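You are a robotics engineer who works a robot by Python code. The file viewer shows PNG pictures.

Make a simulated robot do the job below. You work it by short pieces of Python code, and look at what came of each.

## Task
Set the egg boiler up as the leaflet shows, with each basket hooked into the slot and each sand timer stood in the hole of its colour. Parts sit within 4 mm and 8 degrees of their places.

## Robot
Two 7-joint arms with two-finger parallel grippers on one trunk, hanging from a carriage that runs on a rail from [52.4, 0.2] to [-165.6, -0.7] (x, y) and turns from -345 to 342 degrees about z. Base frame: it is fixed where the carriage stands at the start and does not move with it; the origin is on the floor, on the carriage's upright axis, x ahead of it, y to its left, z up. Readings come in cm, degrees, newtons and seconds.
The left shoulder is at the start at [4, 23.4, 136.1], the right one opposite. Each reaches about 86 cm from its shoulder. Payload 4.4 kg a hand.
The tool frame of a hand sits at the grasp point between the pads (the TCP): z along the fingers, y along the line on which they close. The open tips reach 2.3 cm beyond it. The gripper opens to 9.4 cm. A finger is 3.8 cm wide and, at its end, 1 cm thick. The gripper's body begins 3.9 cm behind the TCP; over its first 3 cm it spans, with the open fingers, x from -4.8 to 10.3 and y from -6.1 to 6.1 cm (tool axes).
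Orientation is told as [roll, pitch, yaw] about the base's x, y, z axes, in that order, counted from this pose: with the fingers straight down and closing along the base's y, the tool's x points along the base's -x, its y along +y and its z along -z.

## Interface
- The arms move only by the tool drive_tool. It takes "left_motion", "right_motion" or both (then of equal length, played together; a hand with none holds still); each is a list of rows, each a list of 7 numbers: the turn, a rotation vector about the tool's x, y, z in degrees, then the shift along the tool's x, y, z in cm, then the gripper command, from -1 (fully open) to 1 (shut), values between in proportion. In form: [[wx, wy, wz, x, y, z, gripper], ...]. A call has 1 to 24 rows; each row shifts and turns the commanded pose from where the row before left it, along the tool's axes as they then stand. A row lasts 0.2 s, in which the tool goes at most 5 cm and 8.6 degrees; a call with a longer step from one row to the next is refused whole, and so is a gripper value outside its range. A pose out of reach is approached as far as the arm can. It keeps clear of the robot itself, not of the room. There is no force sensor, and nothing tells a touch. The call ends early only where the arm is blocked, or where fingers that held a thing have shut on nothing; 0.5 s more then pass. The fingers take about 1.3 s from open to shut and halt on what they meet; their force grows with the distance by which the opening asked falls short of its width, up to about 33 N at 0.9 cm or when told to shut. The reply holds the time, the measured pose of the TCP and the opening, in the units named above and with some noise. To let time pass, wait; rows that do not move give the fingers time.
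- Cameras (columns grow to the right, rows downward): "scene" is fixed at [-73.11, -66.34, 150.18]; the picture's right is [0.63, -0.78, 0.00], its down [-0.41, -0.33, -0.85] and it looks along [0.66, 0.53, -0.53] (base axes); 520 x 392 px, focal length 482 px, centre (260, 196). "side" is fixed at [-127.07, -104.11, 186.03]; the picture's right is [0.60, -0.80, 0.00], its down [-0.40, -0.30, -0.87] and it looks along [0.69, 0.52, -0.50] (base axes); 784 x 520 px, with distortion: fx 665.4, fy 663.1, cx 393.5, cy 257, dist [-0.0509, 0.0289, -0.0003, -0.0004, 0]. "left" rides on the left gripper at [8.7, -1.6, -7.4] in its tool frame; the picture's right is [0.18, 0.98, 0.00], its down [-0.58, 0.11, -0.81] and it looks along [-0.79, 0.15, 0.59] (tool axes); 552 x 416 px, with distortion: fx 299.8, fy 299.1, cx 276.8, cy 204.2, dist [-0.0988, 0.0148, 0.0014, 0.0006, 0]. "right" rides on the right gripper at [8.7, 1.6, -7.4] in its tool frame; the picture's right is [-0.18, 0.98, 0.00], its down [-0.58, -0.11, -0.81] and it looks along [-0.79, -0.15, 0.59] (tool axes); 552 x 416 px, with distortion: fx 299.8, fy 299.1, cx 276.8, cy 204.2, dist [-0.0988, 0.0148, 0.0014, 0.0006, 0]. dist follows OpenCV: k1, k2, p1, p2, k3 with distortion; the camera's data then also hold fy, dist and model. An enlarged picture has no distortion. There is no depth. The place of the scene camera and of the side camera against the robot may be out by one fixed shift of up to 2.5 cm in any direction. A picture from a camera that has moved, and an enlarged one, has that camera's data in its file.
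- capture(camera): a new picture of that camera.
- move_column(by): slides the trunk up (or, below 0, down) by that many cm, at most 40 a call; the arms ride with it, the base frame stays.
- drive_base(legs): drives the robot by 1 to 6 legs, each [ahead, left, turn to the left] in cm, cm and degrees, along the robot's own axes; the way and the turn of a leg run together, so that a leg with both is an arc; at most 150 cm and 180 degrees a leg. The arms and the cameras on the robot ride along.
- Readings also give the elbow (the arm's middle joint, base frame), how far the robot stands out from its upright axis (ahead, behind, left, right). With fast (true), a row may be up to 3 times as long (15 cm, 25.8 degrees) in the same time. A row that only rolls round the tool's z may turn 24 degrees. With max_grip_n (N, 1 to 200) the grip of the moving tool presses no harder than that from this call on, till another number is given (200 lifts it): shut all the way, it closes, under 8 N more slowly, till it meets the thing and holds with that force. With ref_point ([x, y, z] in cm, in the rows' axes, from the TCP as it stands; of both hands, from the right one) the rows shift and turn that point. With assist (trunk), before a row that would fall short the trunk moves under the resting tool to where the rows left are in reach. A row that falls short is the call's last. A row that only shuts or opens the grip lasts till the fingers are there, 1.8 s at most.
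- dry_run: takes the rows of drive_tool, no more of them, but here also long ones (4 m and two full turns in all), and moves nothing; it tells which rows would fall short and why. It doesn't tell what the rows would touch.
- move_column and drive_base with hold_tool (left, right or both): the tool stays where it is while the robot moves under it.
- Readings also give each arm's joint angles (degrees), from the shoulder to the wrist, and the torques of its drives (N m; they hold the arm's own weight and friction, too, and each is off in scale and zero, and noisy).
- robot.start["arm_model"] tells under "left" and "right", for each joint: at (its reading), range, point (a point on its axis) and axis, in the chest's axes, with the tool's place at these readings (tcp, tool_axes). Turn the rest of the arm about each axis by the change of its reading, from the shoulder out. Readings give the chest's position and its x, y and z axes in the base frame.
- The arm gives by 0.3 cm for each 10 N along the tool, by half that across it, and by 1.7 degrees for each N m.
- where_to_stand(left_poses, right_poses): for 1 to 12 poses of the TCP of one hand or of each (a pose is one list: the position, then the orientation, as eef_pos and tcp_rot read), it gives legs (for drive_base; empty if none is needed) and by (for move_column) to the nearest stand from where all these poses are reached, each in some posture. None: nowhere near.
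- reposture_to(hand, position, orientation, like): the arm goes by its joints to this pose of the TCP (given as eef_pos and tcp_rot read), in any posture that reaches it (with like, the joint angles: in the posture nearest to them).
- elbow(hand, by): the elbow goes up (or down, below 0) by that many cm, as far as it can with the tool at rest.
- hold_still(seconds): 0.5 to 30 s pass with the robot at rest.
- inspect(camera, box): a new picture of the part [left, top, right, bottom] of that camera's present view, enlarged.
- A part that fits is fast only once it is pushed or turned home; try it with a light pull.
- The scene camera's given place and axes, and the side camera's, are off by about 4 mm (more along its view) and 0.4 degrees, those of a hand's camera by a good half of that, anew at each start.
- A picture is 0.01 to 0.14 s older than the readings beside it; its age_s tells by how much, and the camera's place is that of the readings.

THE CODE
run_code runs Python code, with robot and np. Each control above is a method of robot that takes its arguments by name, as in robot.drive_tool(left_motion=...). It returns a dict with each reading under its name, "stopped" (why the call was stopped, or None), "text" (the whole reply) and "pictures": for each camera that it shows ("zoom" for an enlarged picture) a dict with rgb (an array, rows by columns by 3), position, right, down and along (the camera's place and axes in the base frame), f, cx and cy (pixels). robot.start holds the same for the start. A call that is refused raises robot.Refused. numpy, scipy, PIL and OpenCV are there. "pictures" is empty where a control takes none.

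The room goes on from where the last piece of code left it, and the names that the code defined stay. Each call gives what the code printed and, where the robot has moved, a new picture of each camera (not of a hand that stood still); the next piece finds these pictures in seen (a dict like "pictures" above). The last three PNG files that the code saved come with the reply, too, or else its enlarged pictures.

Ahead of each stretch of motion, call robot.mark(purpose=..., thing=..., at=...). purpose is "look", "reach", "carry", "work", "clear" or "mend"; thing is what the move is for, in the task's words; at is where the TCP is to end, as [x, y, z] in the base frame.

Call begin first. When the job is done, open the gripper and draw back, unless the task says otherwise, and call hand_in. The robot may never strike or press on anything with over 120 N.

Request:
begin()

```text
The code runs in /workdir/runs/start0.
time: 0.0
left_eef_pos: [44.57, -5.56, 110.79]
left_tcp_rot: [0.0, 0.0, 0.0]
left_width: 9.39
left_joint angles: [53.1, 4.0, -61.7, 98.3, 53.2, -115.2, 76.3]
left_joint torques: [17.72, -3.89, 6.45, 4.41, 0.07, -0.12, 0.01]
left_elbow: [34.82, 23.04, 114.85]
right_eef_pos: [30.62, -42.47, 106.25]
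right_tcp_rot: [-0.1, 0.0, 0.1]
right_width: 9.4
right_joint angles: [-6.1, 91.1, -21.8, 130.2, 71.9, -68.3, 43.4]
right_joint torques: [6.36, 15.74, 6.76, 1.26, 0.14, 0.05, -0.02]
right_elbow: [6.72, -60.91, 135.54]
trunk travel left (down, up): [-49.8, 27.2]
robot x, y, heading: [-0.02, 0.4, -0.1]
stands out: [49.3, 9.4, 30.7, 68.0]
chest position: [-0.04, 0.08, 136.14]
chest axes: [[1.0, 0.0, 0.0], [0.0, 1.0, 0.0], [0.0, 0.0, 1.0]]
at 0 s; pictures: scene, right, left, side
```

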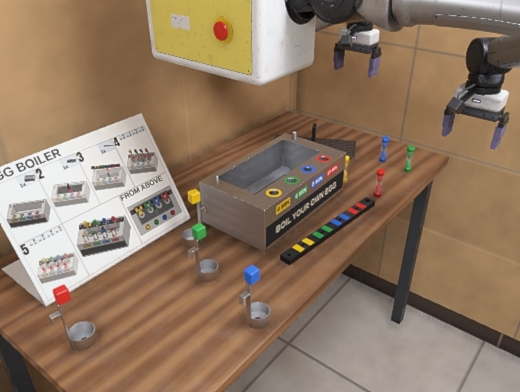

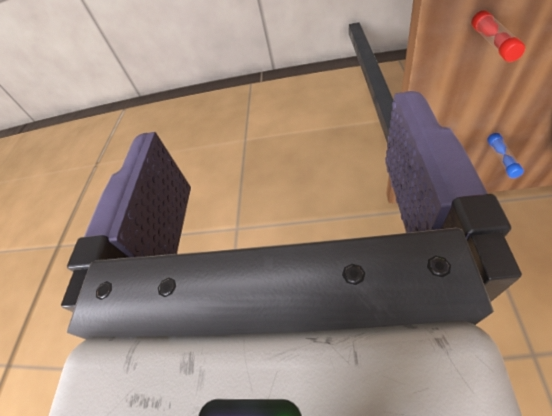

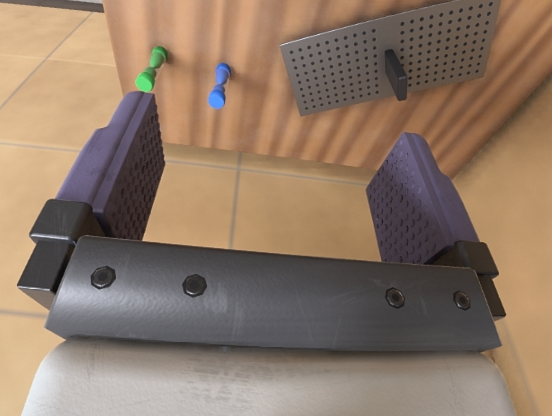

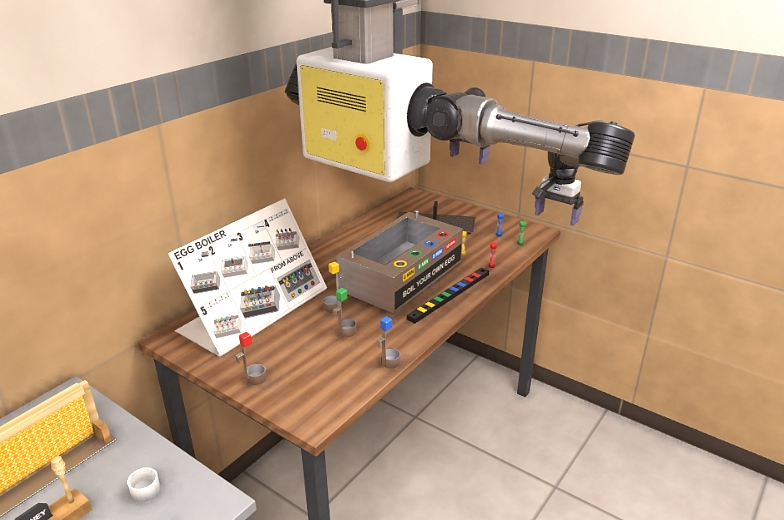

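```python
from PIL import Image
import cv2, json
print(robot.start.keys())
print(robot.start['arm_model'])
def save(p,name,scale=1):
    im=Image.fromarray(np.asarray(p['rgb']).astype(np.uint8))
    if scale!=1: im=im.resize((int(im.width*scale),int(im.height*scale)),Image.LANCZOS)
    im.save(name)
r=robot.inspect(camera='scene',box=[0,105,200,310])
print(r['text'])
p=r['pictures']['zoom']; print({k:v for k,v in p.items() if k!='rgb'}, p['rgb'].shape)
save(p,'a.png')
```

```text
dict_keys(['stopped', 'text', 'time', 'left_eef_pos', 'left_tcp_rot', 'left_width', 'left_joint angles', 'left_joint torques', 'left_elbow', 'right_eef_pos', 'right_tcp_rot', 'right_width', 'right_joint angles', 'right_joint torques', 'right_elbow', 'trunk travel left (down, up)', 'robot x, y, heading', 'stands out', 'chest position', 'chest axes', 'pictures', 'arm_model'])
{'left': {'at': [53.14, 4.01, -61.71, 98.32, 53.18, -115.17, 76.3], 'range': [[-66.0, 170.0], [-23.0, 147.0], [-147.0, 147.0], [2.0, 144.0], [-164.0, 164.0], [-115.0, 115.0], [-172.0, 172.0]], 'point': [[4.0, 16.14, 0.0], [4.0, 23.43, 0.0], [12.97, 24.22, -6.72], [34.93, 23.31, -21.34], [39.79, 13.97, -18.61], [44.54, -5.49, -9.19], [44.54, -5.49, -14.69]], 'axis': [[0.0, -1.0, 0.0], [0.5999, 0.0, 0.8001], [-0.7981, -0.07, 0.5984], [-0.5017, -0.4727, -0.7244], [-0.2146, 0.8793, -0.4252], [-0.9715, -0.237, 0.0001], [0.0002, -0.0001, 1.0]], 'slides': [False, False, False, False, False, False, False], 'tcp': [44.54, -5.49, -25.39], 'tool_axes': [[-1.0, -0.0001, 0.0002], [-0.0001, 1.0, 0.0001], [-0.0002, 0.0001, -1.0]]}, 'right': {'at': [-6.11, 91.09, -21.83, 130.15, 71.93, -68.3, 43.4], 'range': [[-66.0, 170.0], [-23.0, 147.0], [-147.0, 147.0], [2.0, 144.0], [-164.0, 164.0], [-115.0, 115.0], [-172.0, 172.0]], 'point': [[4.0, -16.14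, 0.0], [4.0, -23.44, 0.0], [4.02, -34.67, 0.22], [6.84, -60.9, -0.75], [15.64, -56.65, -5.51], [30.56, -42.5, -13.71], [30.56, -42.5, -19.21]], 'axis': [[0.0, -1.0, 0.0], [-0.9943, 0.0, 0.1065], [0.002, -0.9998, 0.019], [0.4685, 0.0177, 0.8833], [0.674, 0.6392, -0.3703], [0.6884, -0.7254, 0.0007], [0.0, -0.0009, -1.0]], 'slides': [False, False, False, False, False, False, False], 'tcp': [30.56, -42.51, -29.91], 'tool_axes': [[-1.0, -0.0017, 0.0], [-0.0017, 1.0, -0.0009], [0.0, -0.0009, -1.0]]}}
1.91 times; it has an f, cx and cy of its own
{'position': array([-73.11, -66.34, 150.18]), 'right': array([ 0.6254, -0.7803,  0.    ]), 'down': array([-0.4146, -0.3323, -0.8472]), 'along': array([ 0.6611,  0.5298, -0.5313]), 'f': 921.6, 'cx': 497.2, 'cy': 174.0, 'age_s': 0.1} (392, 520, 3)
at 0 s; pictures: a.png
```

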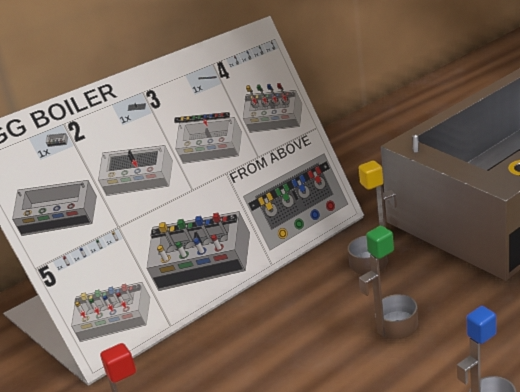

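```python
Z={}
def zoom(cam,box,name,scale=2):
    r=robot.inspect(camera=cam,box=box)
    p=r['pictures']['zoom']; Z[name]=p
    save(p,name+'.png',scale)
    return p
zoom('scene',[0,150,90,235],'l1')
zoom('scene',[80,115,170,195],'l2')
zoom('scene',[105,170,192,250],'l3')
```

```text
at 0 s; pictures: l1.png, l2.png, l3.png
```

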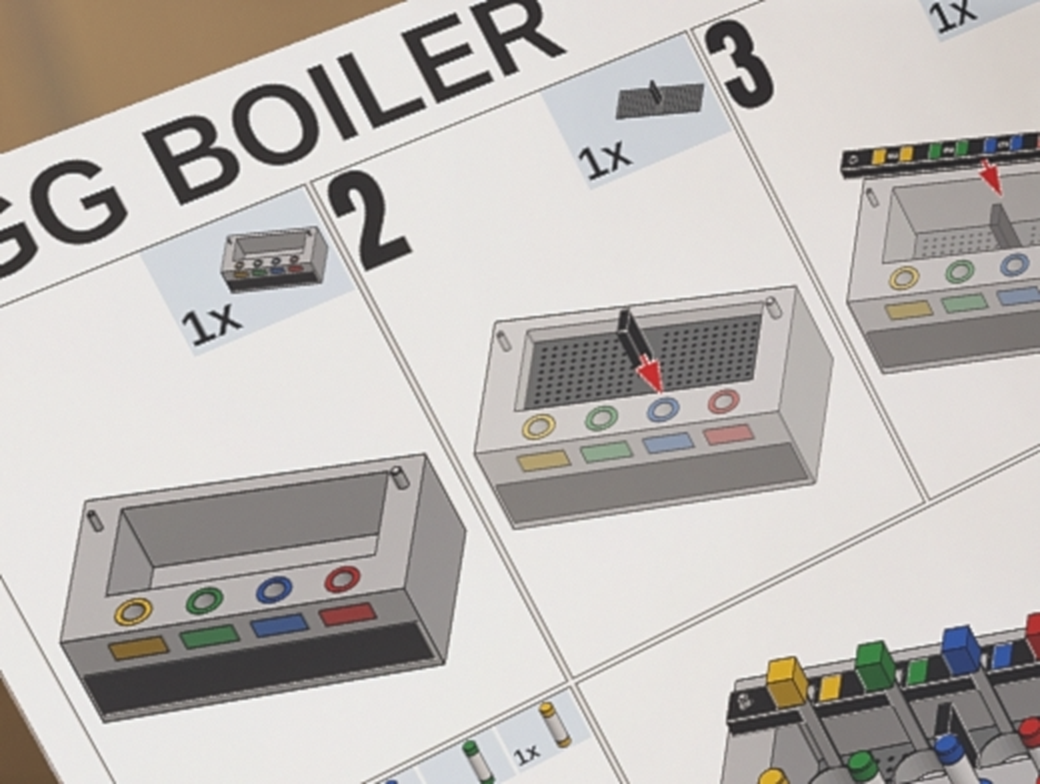

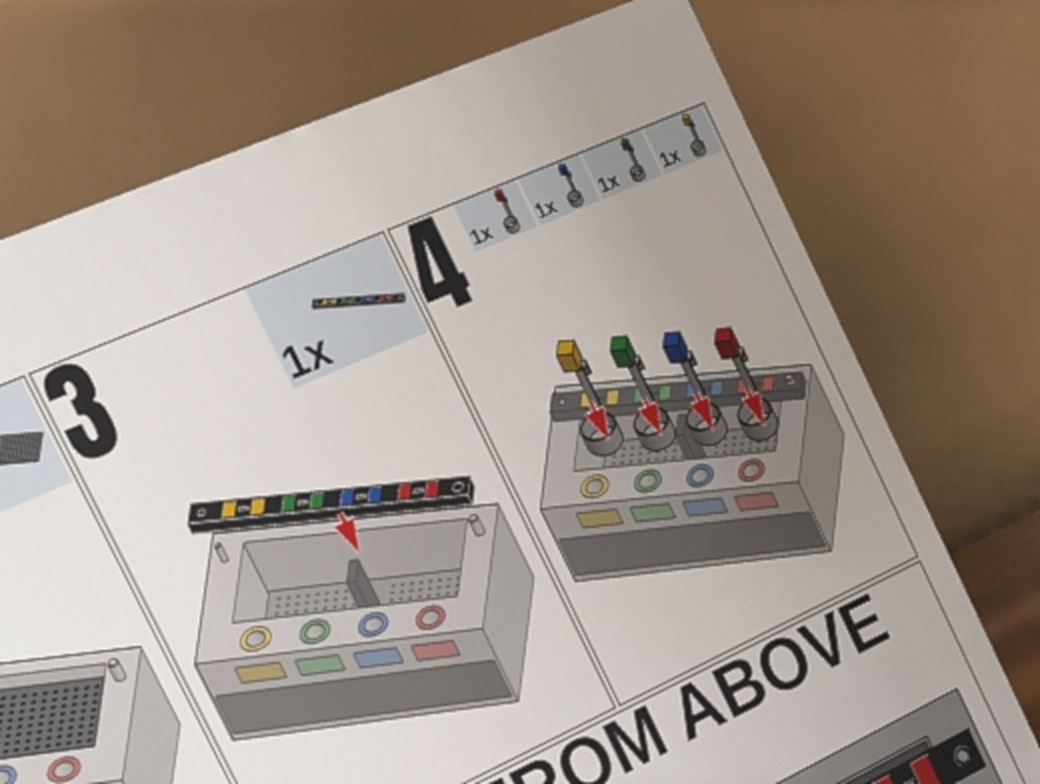

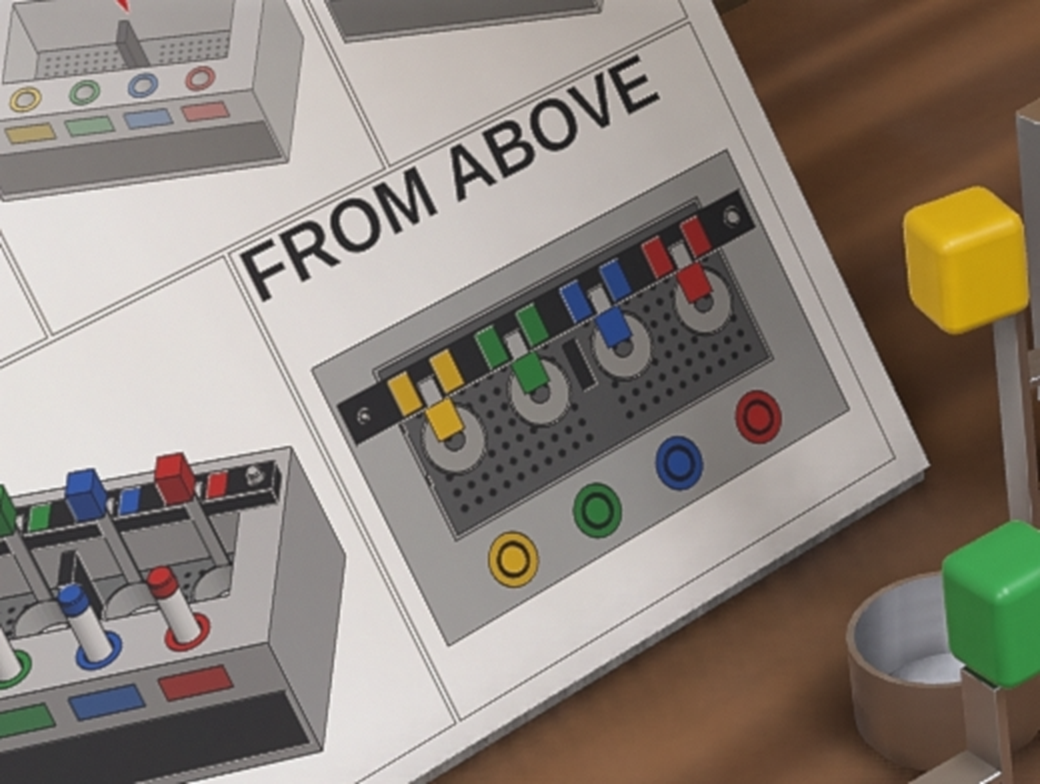

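```python
zoom('scene',[15,215,100,295],'l4')
zoom('scene',[65,195,145,265],'l5')
zoom('scene',[185,110,385,270],'b1')
```

```text
at 0 s; pictures: l4.png, l5.png, b1.png
```

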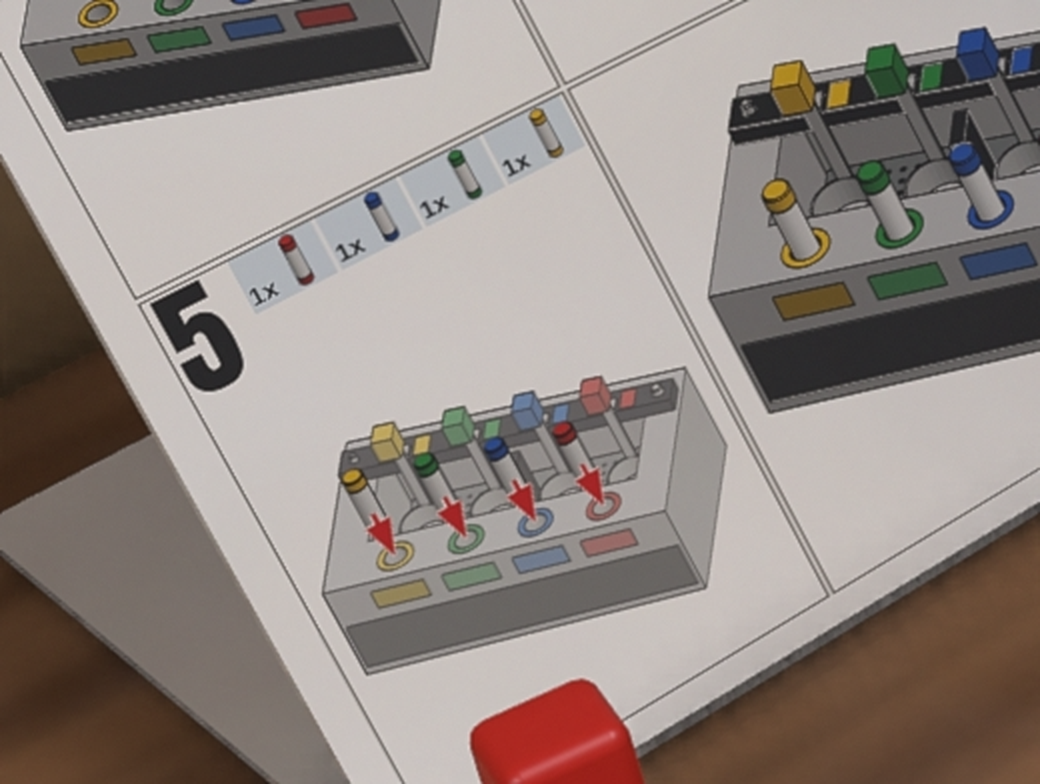

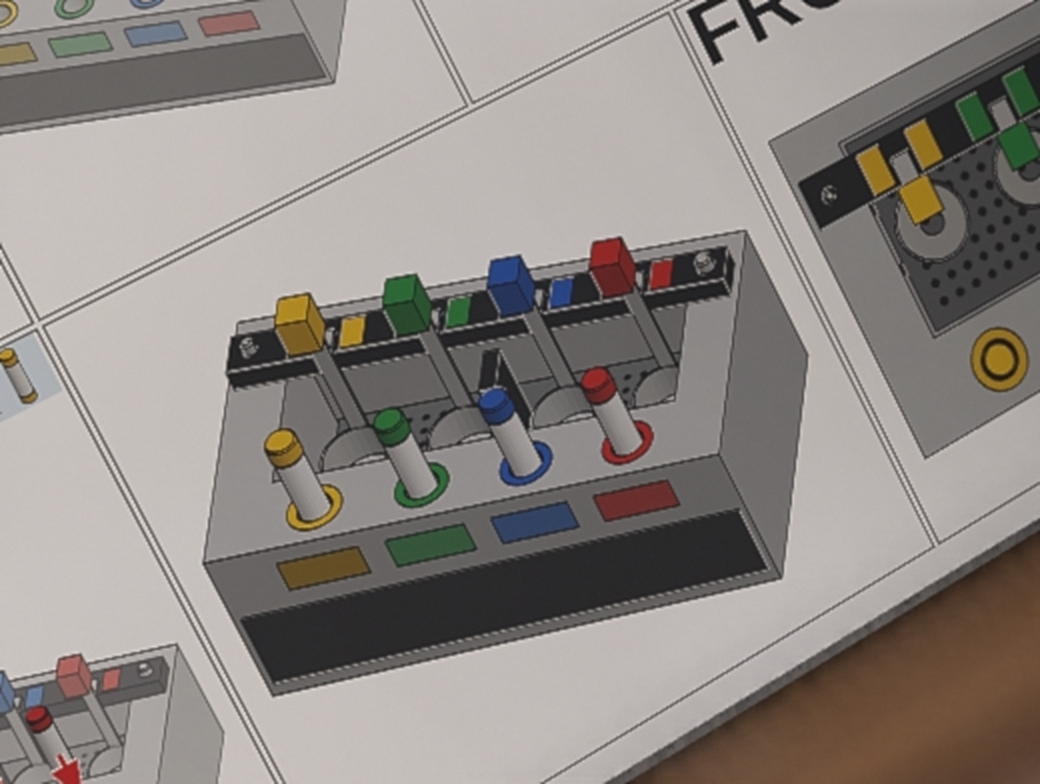

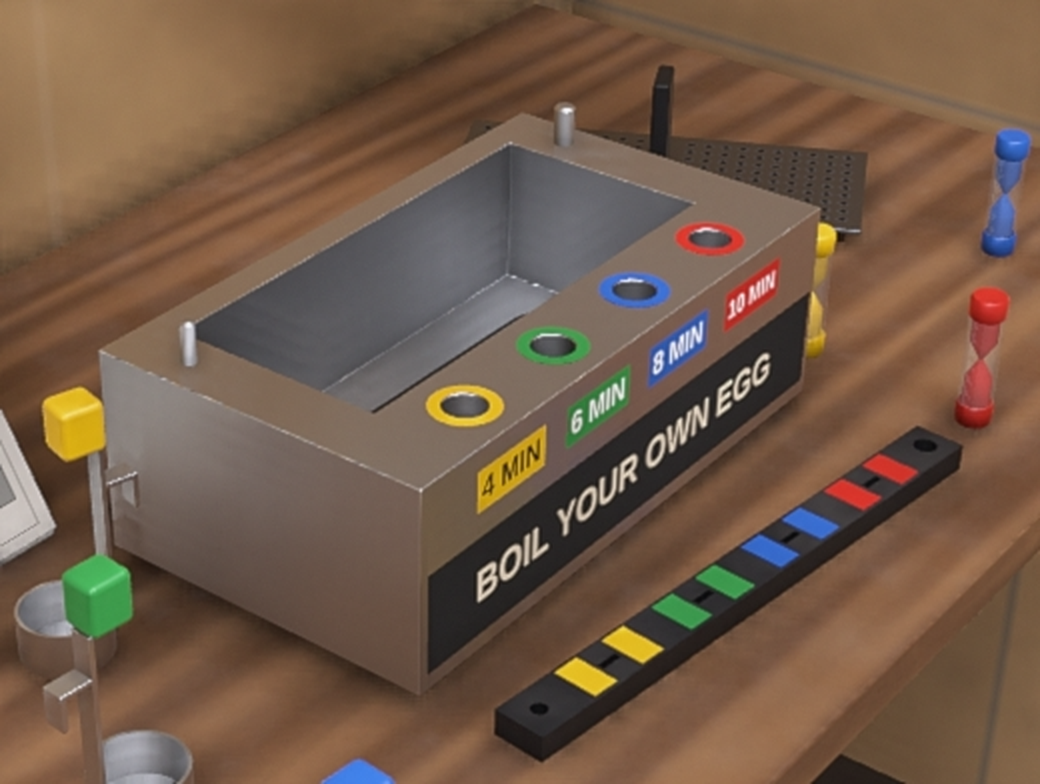

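```python
zoom('side',[325,185,545,335],'b2')
zoom('scene',[165,180,295,340],'k1')
zoom('side',[220,250,420,395],'k2')
```

```text
at 0 s; pictures: b2.png, k1.png, k2.png
```

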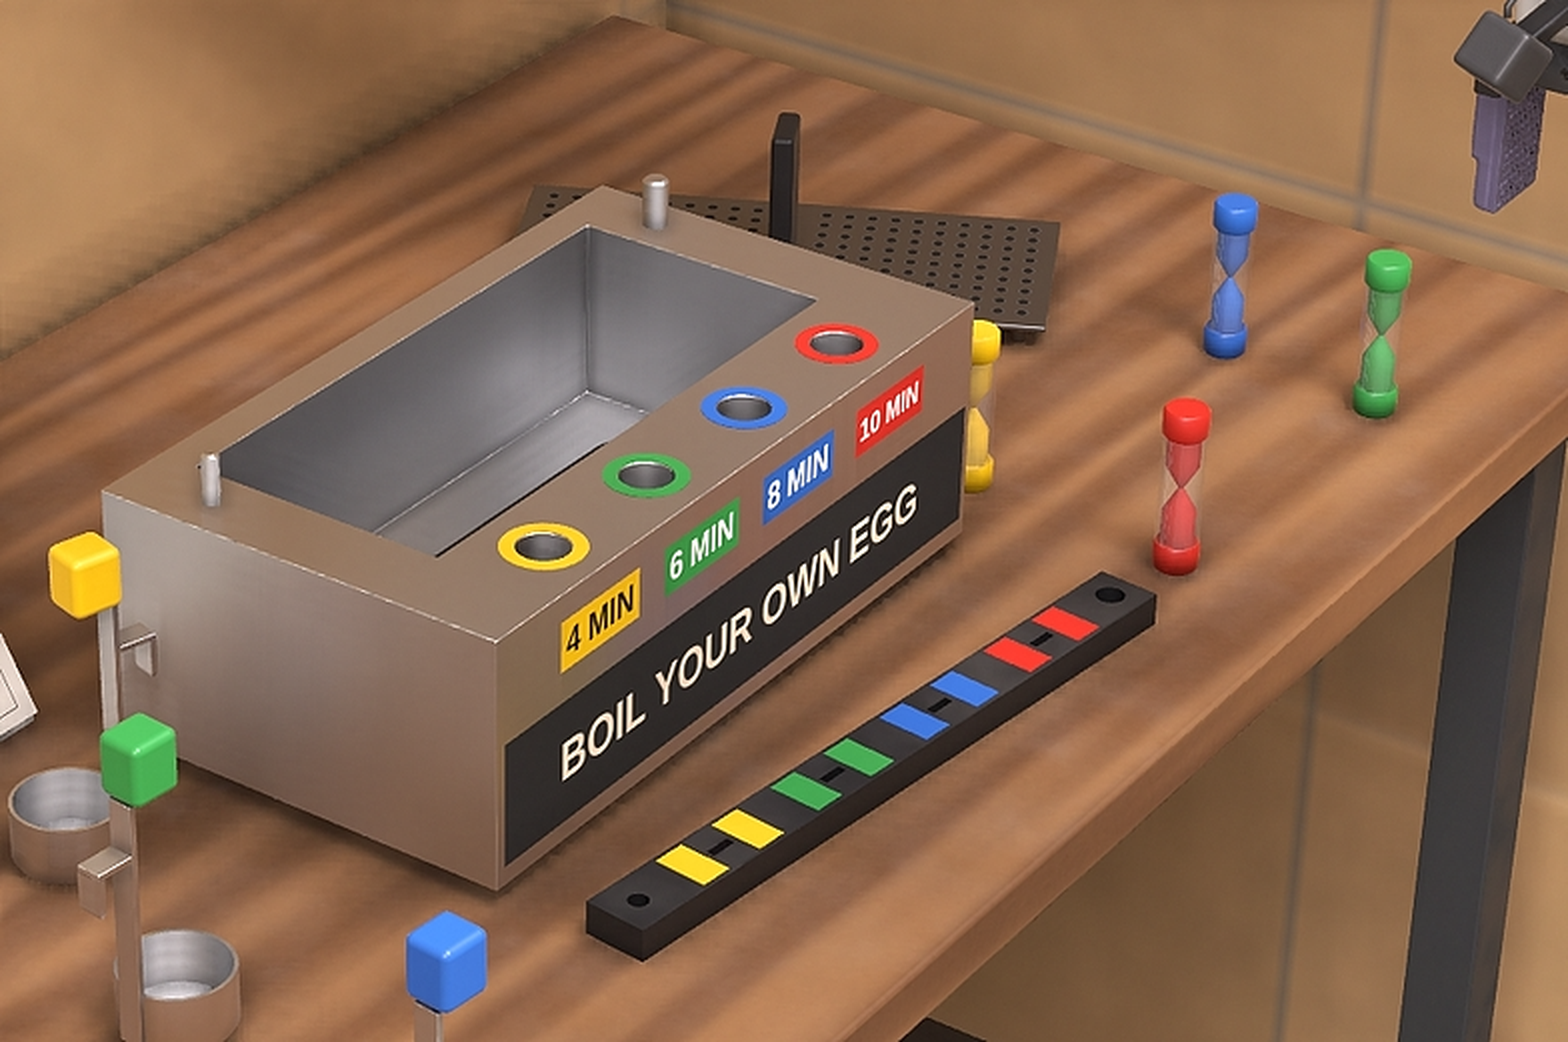

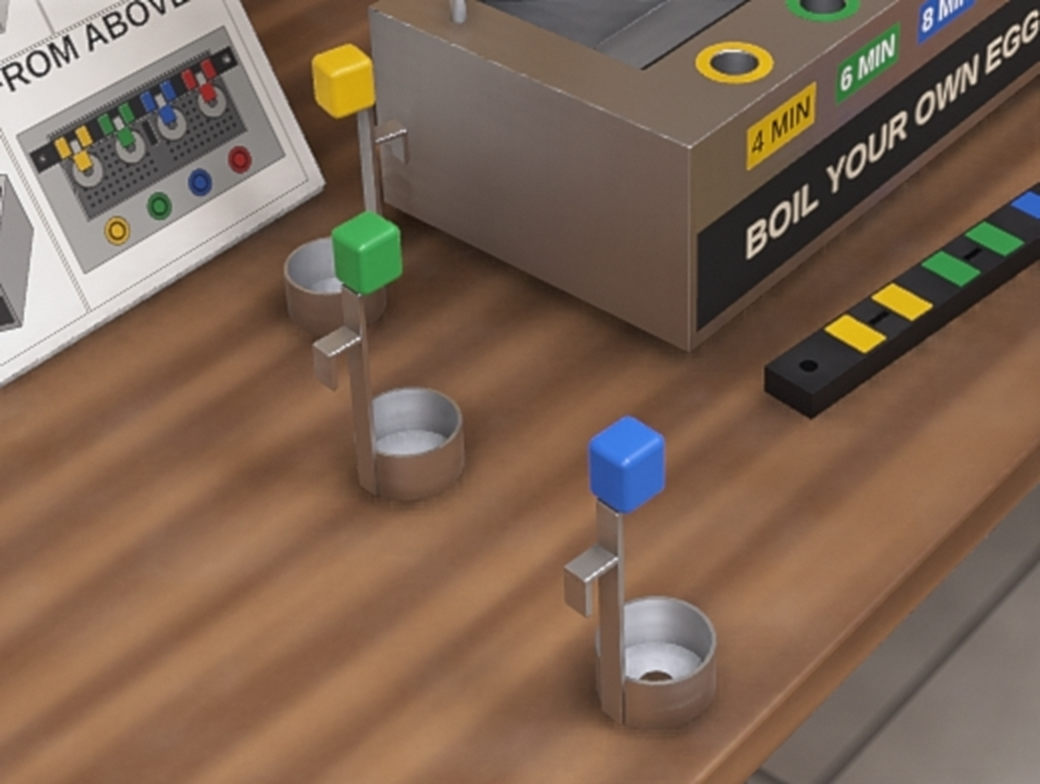

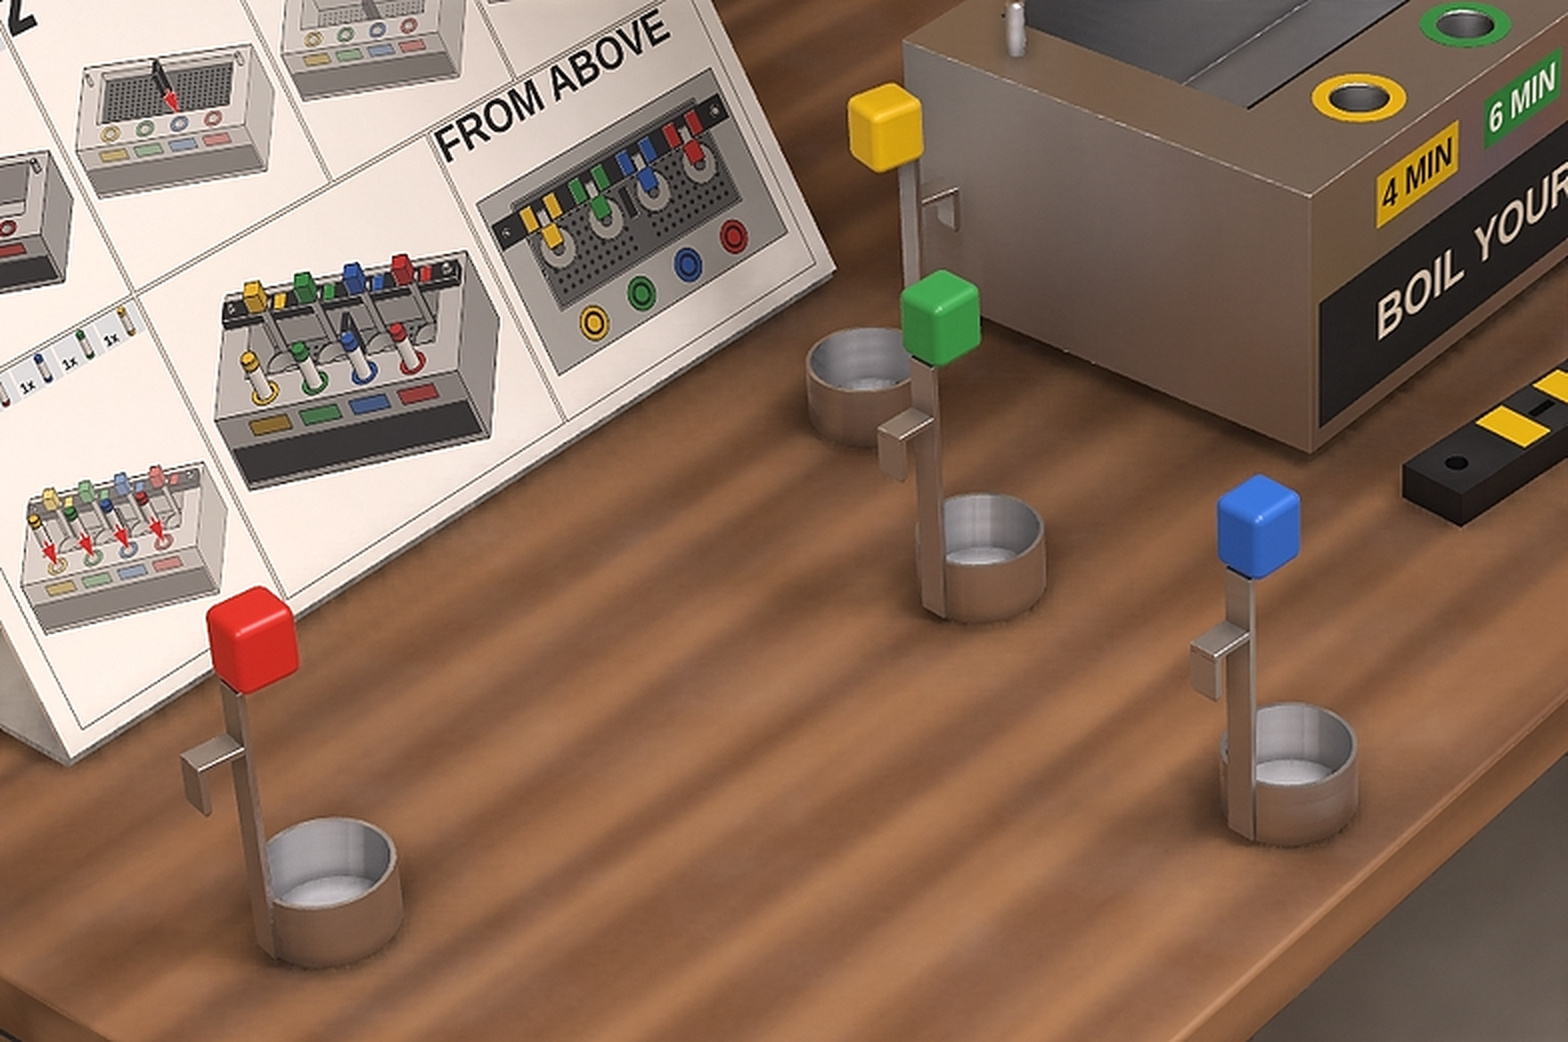

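```python
for k,p in robot.start['pictures'].items():
    print(k,{a:b for a,b in p.items() if a!='rgb'})
def ray(p,u,v):
    if 'dist' in p and p['dist'] is not None:
        K=np.array([[p['f'],0,p['cx']],[0,p.get('fy',p['f']),p['cy']],[0,0,1.]])
        x,y=cv2.undistortPointsIter(np.array([[[u,v]]],float),K,np.array(p['dist'],float),None,None,(cv2.TERM_CRITERIA_COUNT|cv2.TERM_CRITERIA_EPS,50,1e-8))[0,0]
    else:
        x=(u-p['cx'])/p['f']; y=(v-p['cy'])/p['f']
    d=np.array(p['right'])*x+np.array(p['down'])*y+np.array(p['along'])
    return np.array(p['position'],float),d/np.linalg.norm(d)
def proj(p,X):
    X=np.atleast_2d(np.array(X,float))-np.array(p['position'])
    c=np.stack([X@np.array(p['right']),X@np.array(p['down']),X@np.array(p['along'])],1)
    x=c[:,0]/c[:,2];y=c[:,1]/c[:,2]
    if 'dist' in p and p['dist'] is not None:
        k1,k2,p1,p2,k3=p['dist'];r2=x*x+y*y;q=1+k1*r2+k2*r2**2+k3*r2**3
        x,y=x*q+2*p1*x*y+p2*(r2+2*x*x),y*q+p1*(r2+2*y*y)+2*p2*x*y
        return np.stack([x*p['f']+p['cx'],y*p.get('fy',p['f'])+p['cy']],1)
    return np.stack([x*p['f']+p['cx'],y*p['f']+p['cy']],1)
def tri(rays):
    A=np.zeros((3,3));b=np.zeros(3)
    for o,d in rays:
        M=np.eye(3)-np.outer(d,d);A+=M;b+=M@o
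    X=np.linalg.solve(A,b)
    return X,[float(np.linalg.norm(np.cross(X-o,d))) for o,d in rays]
def onz(r,z):
    o,d=r; return o+d*(z-o[2])/d[2]
def zr(name,u,v,s=2): return ray(Z[name],u/s,v/s)
zoom('left',[265,0,515,140],'h1')
zoom('left',[115,25,255,125],'h2')
zoom('right',[380,0,552,210],'h3')
```

```text
scene {'position': array([-73.11, -66.34, 150.18]), 'right': array([ 0.6254, -0.7803,  0.    ]), 'down': array([-0.4146, -0.3323, -0.8472]), 'along': array([ 0.6611,  0.5298, -0.5313]), 'f': 481.9, 'cx': 260.0, 'cy': 196.0, 'age_s': 0.1}
right {'position': array([ 21.7 , -40.96, 113.56]), 'right': array([ 1.824e-01,  9.832e-01, -2.000e-04]), 'down': array([ 0.5806, -0.1076,  0.8071]), 'along': array([ 0.7936, -0.1473, -0.5904]), 'f': 299.8, 'cx': 276.8, 'cy': 204.2, 'fy': 299.1, 'dist': array([-0.0988,  0.0148,  0.0014,  0.0006,  0.    ]), 'model': 'radial', 'age_s': 0.037}
left {'position': array([ 35.82,  -7.12, 118.13]), 'right': array([-1.854e-01,  9.827e-01,  3.000e-04]), 'down': array([0.5829, 0.1098, 0.8051]), 'along': array([ 0.7911,  0.1495, -0.5931]), 'f': 299.8, 'cx': 276.8, 'cy': 204.2, 'fy': 299.1, 'dist': array([-0.0988,  0.0148,  0.0014,  0.0006,  0.    ]), 'model': 'radial', 'age_s': 0.038}
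side {'position': array([-127.07, -104.11,  186.03]), 'right': array([ 0.5992, -0.8006,  0.    ]), 'down': array([-0.3984, -0.2982, -0.8674]), 'along': array([ 0.6944,  0.5197, -0.4977]), 'f': 665.4, 'cx': 393.5, 'cy': 257.0, 'fy': 663.1, 'dist': array([-0.0509,  0.0289, -0.0003, -0.0004,  0.    ]), 'model': 'radial', 'age_s': 0.07}
at 0 s; pictures: h1.png, h2.png, h3.png
```

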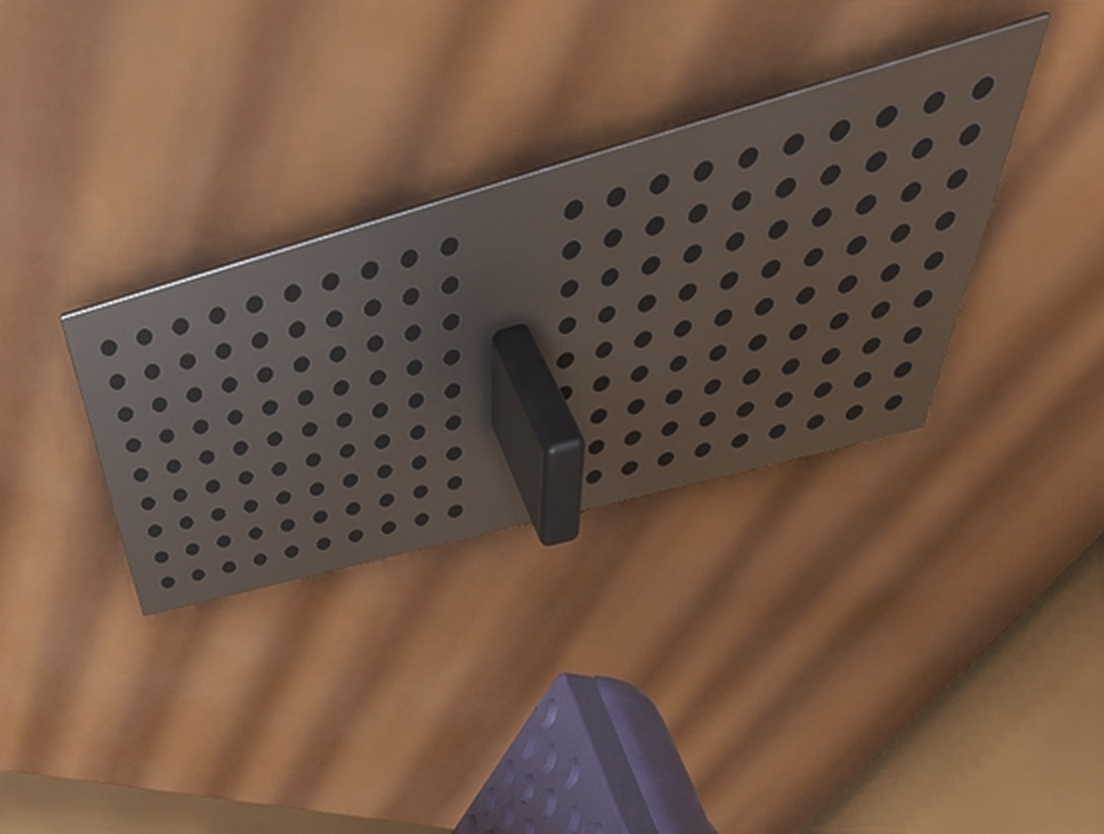

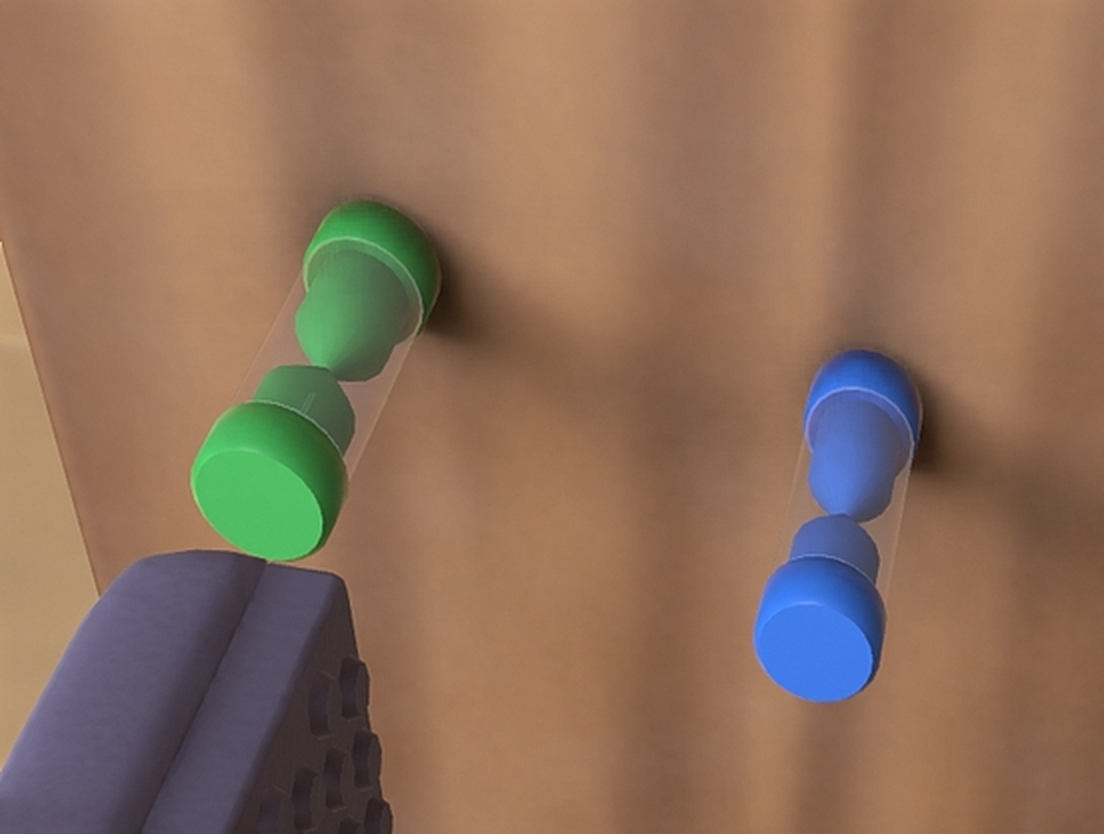

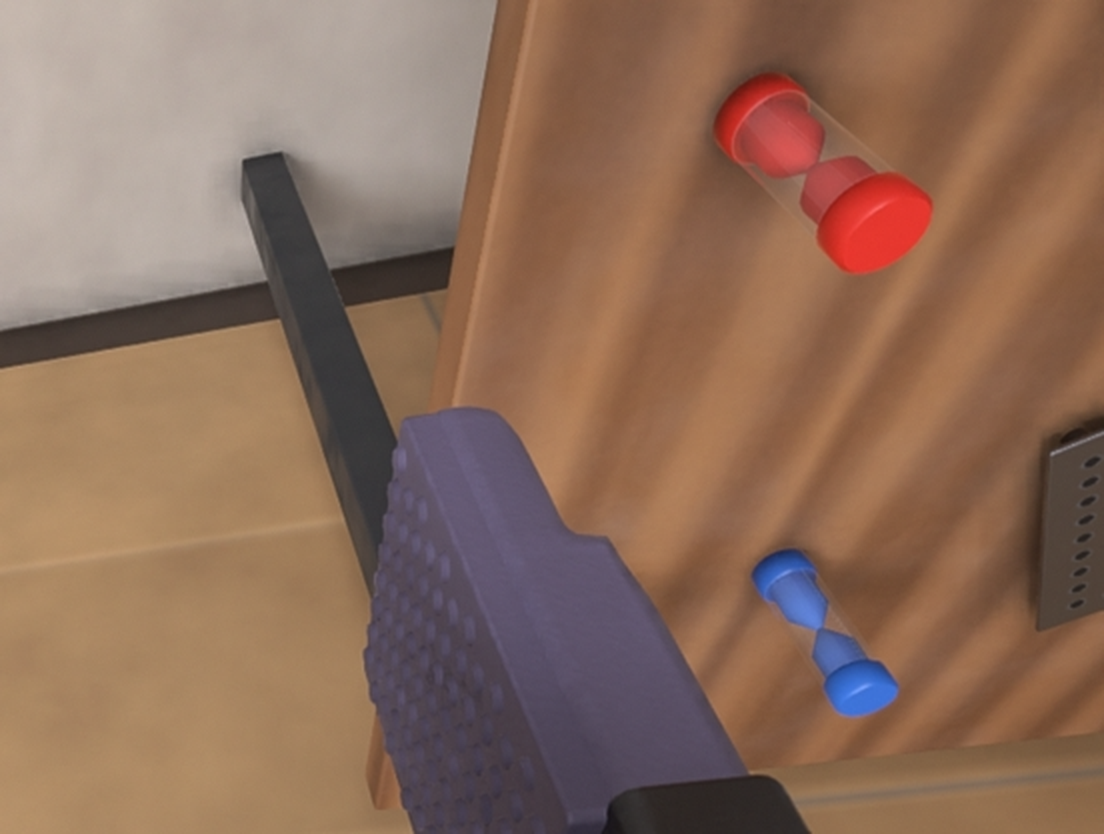

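```python
np.set_printoptions(precision=2,suppress=True,linewidth=160)
obs={
'bt':[('h2',815,651),('h3',864,695),('b2',1237,202),('b1',1013,137)],
'bw':[('h2',843,515),('h3',822,628),('b2',1230,276),('b1',1005,192)],
'gt':[('h2',260,503),('b2',1389,258)],
'gw':[('h2',328,368),('b2',1382,333)],
'rt':[('h3',886,235),('b2',1188,408),('b1',990,297)],
'rw':[('h3',818,164),('b2',1182,486),('b1',982,358)],
'p1':[('h1',62,319),('h3',1051,452),('b2',1046,326),('b1',860,230)],
'p2':[('h1',144,615),('h3',1037,631),('b2',1060,223),('b1',867,153)],
'p3':[('h1',924,427),('b2',535,186),('b1',475,122)],
}
for k,o in obs.items():
    h=[x for x in o if x[0][0]=='h']
    print(k, tri([zr(*x) for x in o]), tri([zr(*x) for x in h]) if len(h)>1 else '')
zoom('scene',[420,30,520,160],'g1')
zoom('side',[520,150,610,235],'g2')
zoom('scene',[320,15,400,85],'g3')
```

```text
bt (array([ 59.7 , -10.64,  84.76]), [0.055190046137302856, 0.5964294041750645, 0.40048780300107906, 0.17150137020481387]) (array([ 60.11, -10.61,  83.99]), [0.15748274008143706, 0.15748274008143473])
bw (array([ 59.53, -10.67,  80.86]), [0.11125105444256488, 0.4813282001138433, 0.2649986113286624, 0.22693718003577434]) (array([ 59.89, -10.59,  80.12]), [0.08657673917153456, 0.08657673917153834])
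gt (array([ 58.31, -19.5 ,  85.27]), [0.05579105652358662, 0.05579105652355912]) 
gw (array([ 58.33, -19.5 ,  81.11]), [0.11662480142231156, 0.11662480142231298]) 
rt (array([ 38.91, -19.56,  85.25]), [0.39295005084005374, 0.29549332085133573, 0.10821602308079792]) 
rw (array([ 38.67, -19.7 ,  81.41]), [0.31552049407604854, 0.2302383120520239, 0.08566042390418463]) 
p1 (array([54.08, -3.38, 77.95]), [0.14600424237808418, 0.5439676324028649, 0.3116522384713615, 0.1967850742876688]) (array([54.45, -3.11, 76.99]), [0.07703273721963544, 0.07703273721964324])
p2 (array([65.12,  2.28, 77.73]), [0.09860180233780892, 0.44913578261985004, 0.2945347984625706, 0.21254908475084705]) (array([65.6 ,  2.58, 76.93]), [0.06398227908802516, 0.06398227908800398])
p3 (array([52.06, 27.17, 77.98]), [0.19807065720232897, 0.13783484607675117, 0.32880700573986443])
at 0 s; pictures: g1.png, g2.png, g3.png
```

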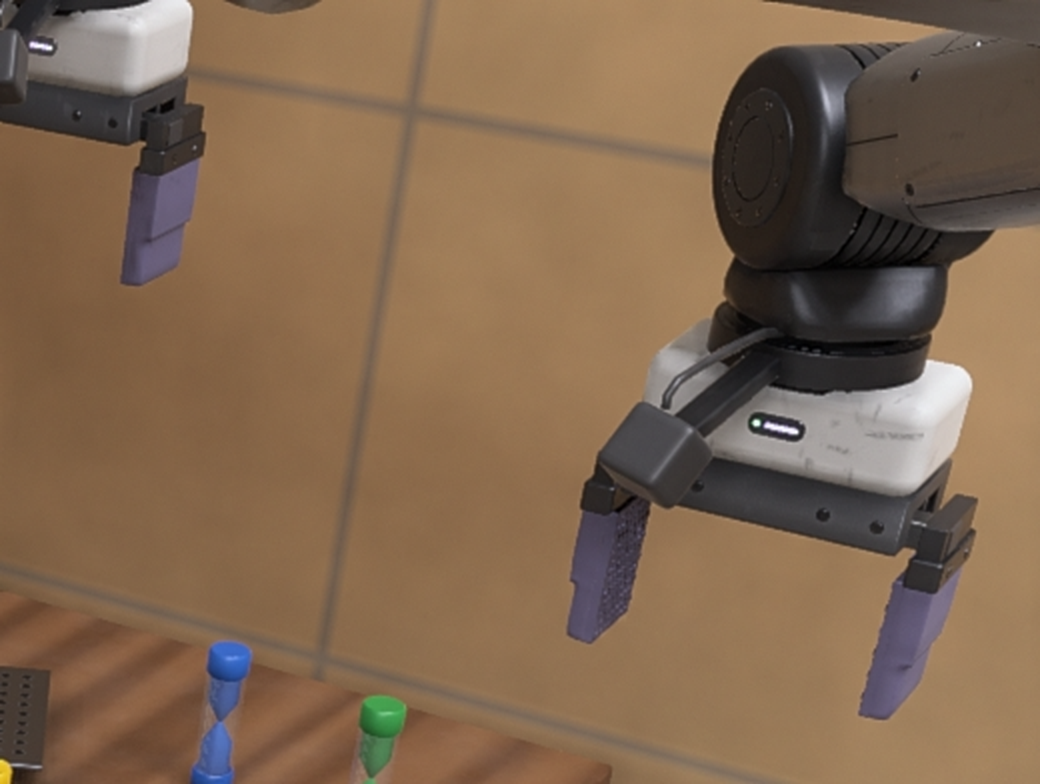

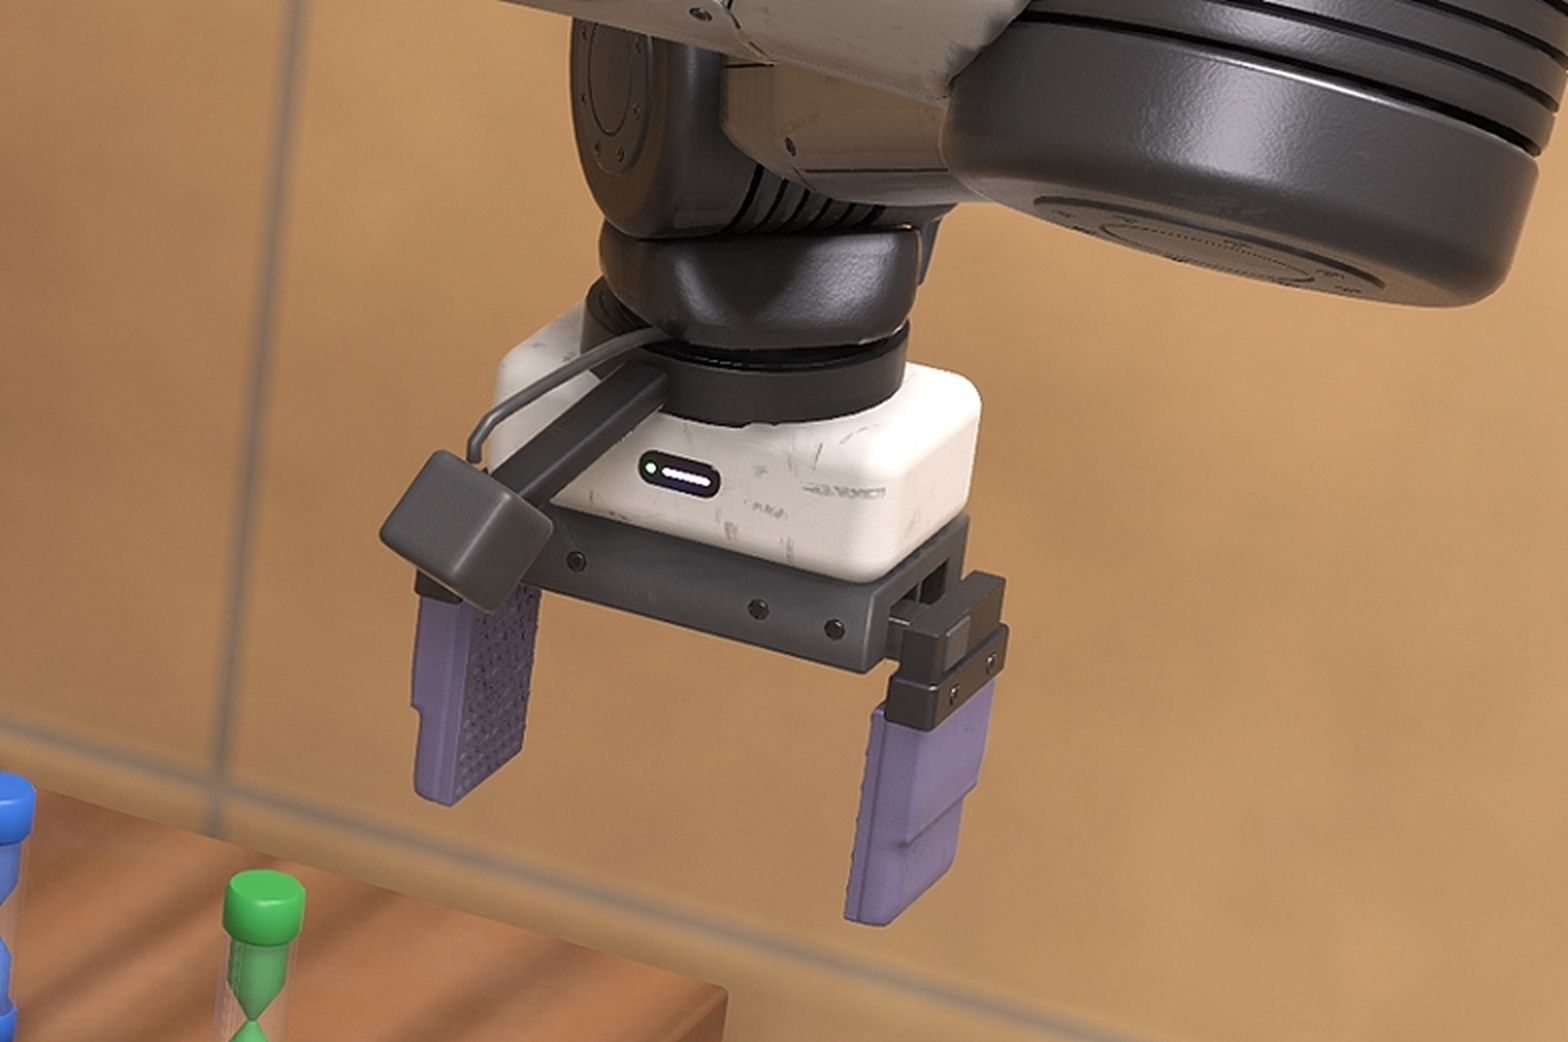

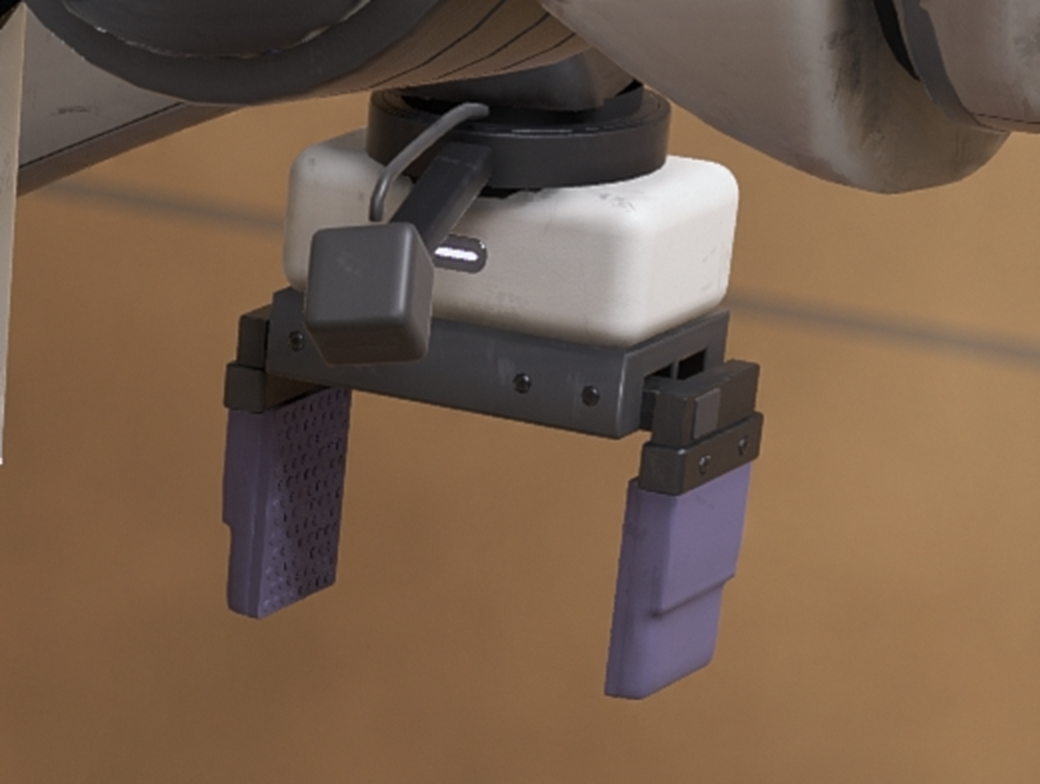

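```python
from scipy.spatial.transform import Rotation as Rot
R0=np.diag([-1.,1,-1])
def Rof(rpy): return Rot.from_euler('xyz',rpy,degrees=True).as_matrix()@R0
S=robot.start
for h,ns in (('right',['g1','g2']),('left',['g3'])):
    P=np.array(S[h+'_eef_pos']);R=Rof(S[h+'_tcp_rot'])
    for n in ns:
        print(h,n,2*proj(Z[n],[P+R@np.array(q) for q in [(1.6,4.7,2.3),(-1.6,4.7,2.3),(1.6,-4.7,2.3)]]).round())
b1=dict(fl=(421,489),fr=(820,209),br=(524,113),bl=(101,353),flb=(420,695),wbr=(511,143),wfr=(695,204),wfl=(371,412),hy=(465,405),hg=(553,345),hb=(635,290),hr=(710,239),pinL=(190,362),pinR=(565,141),rh1=(539,709),rh2=(925,445))
b2=dict(fl=(497,642),fr=(974,303),br=(604,186),bl=(103,492),flb=(498,891),wbr=(588,226),wfr=(818,300),wfl=(435,556),hy=(543,546),hg=(647,475),hb=(744,408),hr=(837,344),pinL=(212,501),pinR=(656,224),rh1=(638,900),rh2=(1110,594))
for k in b1:
    print(k,tri([zr('b1',*b1[k]),zr('b2',*b2[k])])[0], onz(zr('b1',*b1[k]),89),onz(zr('b2',*b2[k]),89), onz(zr('b2',*b2[k]),77))
```

```text
right g1 [[600. 658.]
 [630. 630.]
 [862. 730.]]
right g2 [[470. 836.]
 [532. 788.]
 [858. 950.]]
left g3 [[268. 630.]
 [334. 600.]
 [610. 708.]]
fl [-1.06 -9.92 89.11] [-0.93 -9.89 89.  ] [-0.9  -9.74 89.  ] [14.7   1.94 77.  ]
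fr [ 32.71 -11.44  90.85] [35.81 -9.86 89.  ] [35.99 -9.5  89.  ] [56.16  2.2  77.  ]
br [38.4  12.97 87.48] [35.78 10.95 89.  ] [35.77 11.26 89.  ] [55.91 25.52 77.  ]
bl [ 0.23 12.31 87.78] [-1.33 10.61 89.  ] [-1.21 11.01 89.  ] [14.36 25.25 77.  ]
flb [ -1.71 -10.46  77.56] [-12.95 -19.31  89.  ] [-14.94 -20.29  89.  ] [-1.08 -9.92 77.  ]
wbr [35.69 11.96 86.69] [31.83  9.03 89.  ] [31.8   9.34 89.  ] [51.45 23.37 77.  ]
wfr [25.94 -7.45 92.57] [31.89 -3.97 89.  ] [31.95 -3.6  89.  ] [51.62  8.84 77.  ]
wfl [ 2.41 -4.1  89.41] [ 2.88 -3.77 89.  ] [ 3.01 -3.58 89.  ] [19.1   8.85 77.  ]
hy [ 5.22 -7.65 89.83] [ 6.28 -6.97 89.  ] [ 6.37 -6.7  89.  ] [22.87  5.35 77.  ]
hg [  4.87 -12.98  95.24] [13.78 -6.94 89.  ] [13.89 -6.71 89.  ] [31.32  5.34 77.  ]
hb [ 11.7  -13.    95.26] [21.29 -6.97 89.  ] [21.34 -6.68 89.  ] [39.7   5.37 77.  ]
hr [23.94 -9.75 91.98] [28.78 -6.95 89.  ] [28.85 -6.66 89.  ] [48.13  5.39 77.  ]
pinL [ 2.34  7.94 87.87] [ 0.85  6.45 89.  ] [ 0.98  6.8  89.  ] [16.82 20.51 77.  ]
pinR [31.07  4.77 90.71] [34.09  6.66 89.  ] [33.91  6.88 89.  ] [53.82 20.61 77.  ]
rh1 [ -0.44 -16.63  78.99] [-10.62 -23.66  89.  ] [-12.31 -24.77  89.  ] [  1.88 -14.96  77.  ]
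rh2 [ 30.64 -20.48  79.91] [ 17.18 -26.42  89.  ] [ 17.17 -27.62  89.  ] [ 35.01 -18.17  77.  ]
at 0 s; pictures: none, as the robot has not moved
```

```python
zoom('side',[332,232,440,320],'s1')
zoom('side',[392,192,502,272],'s2')
zoom('side',[400,255,505,328],'s3')
```

```text
at 0 s; pictures: s1.png, s2.png, s3.png
```

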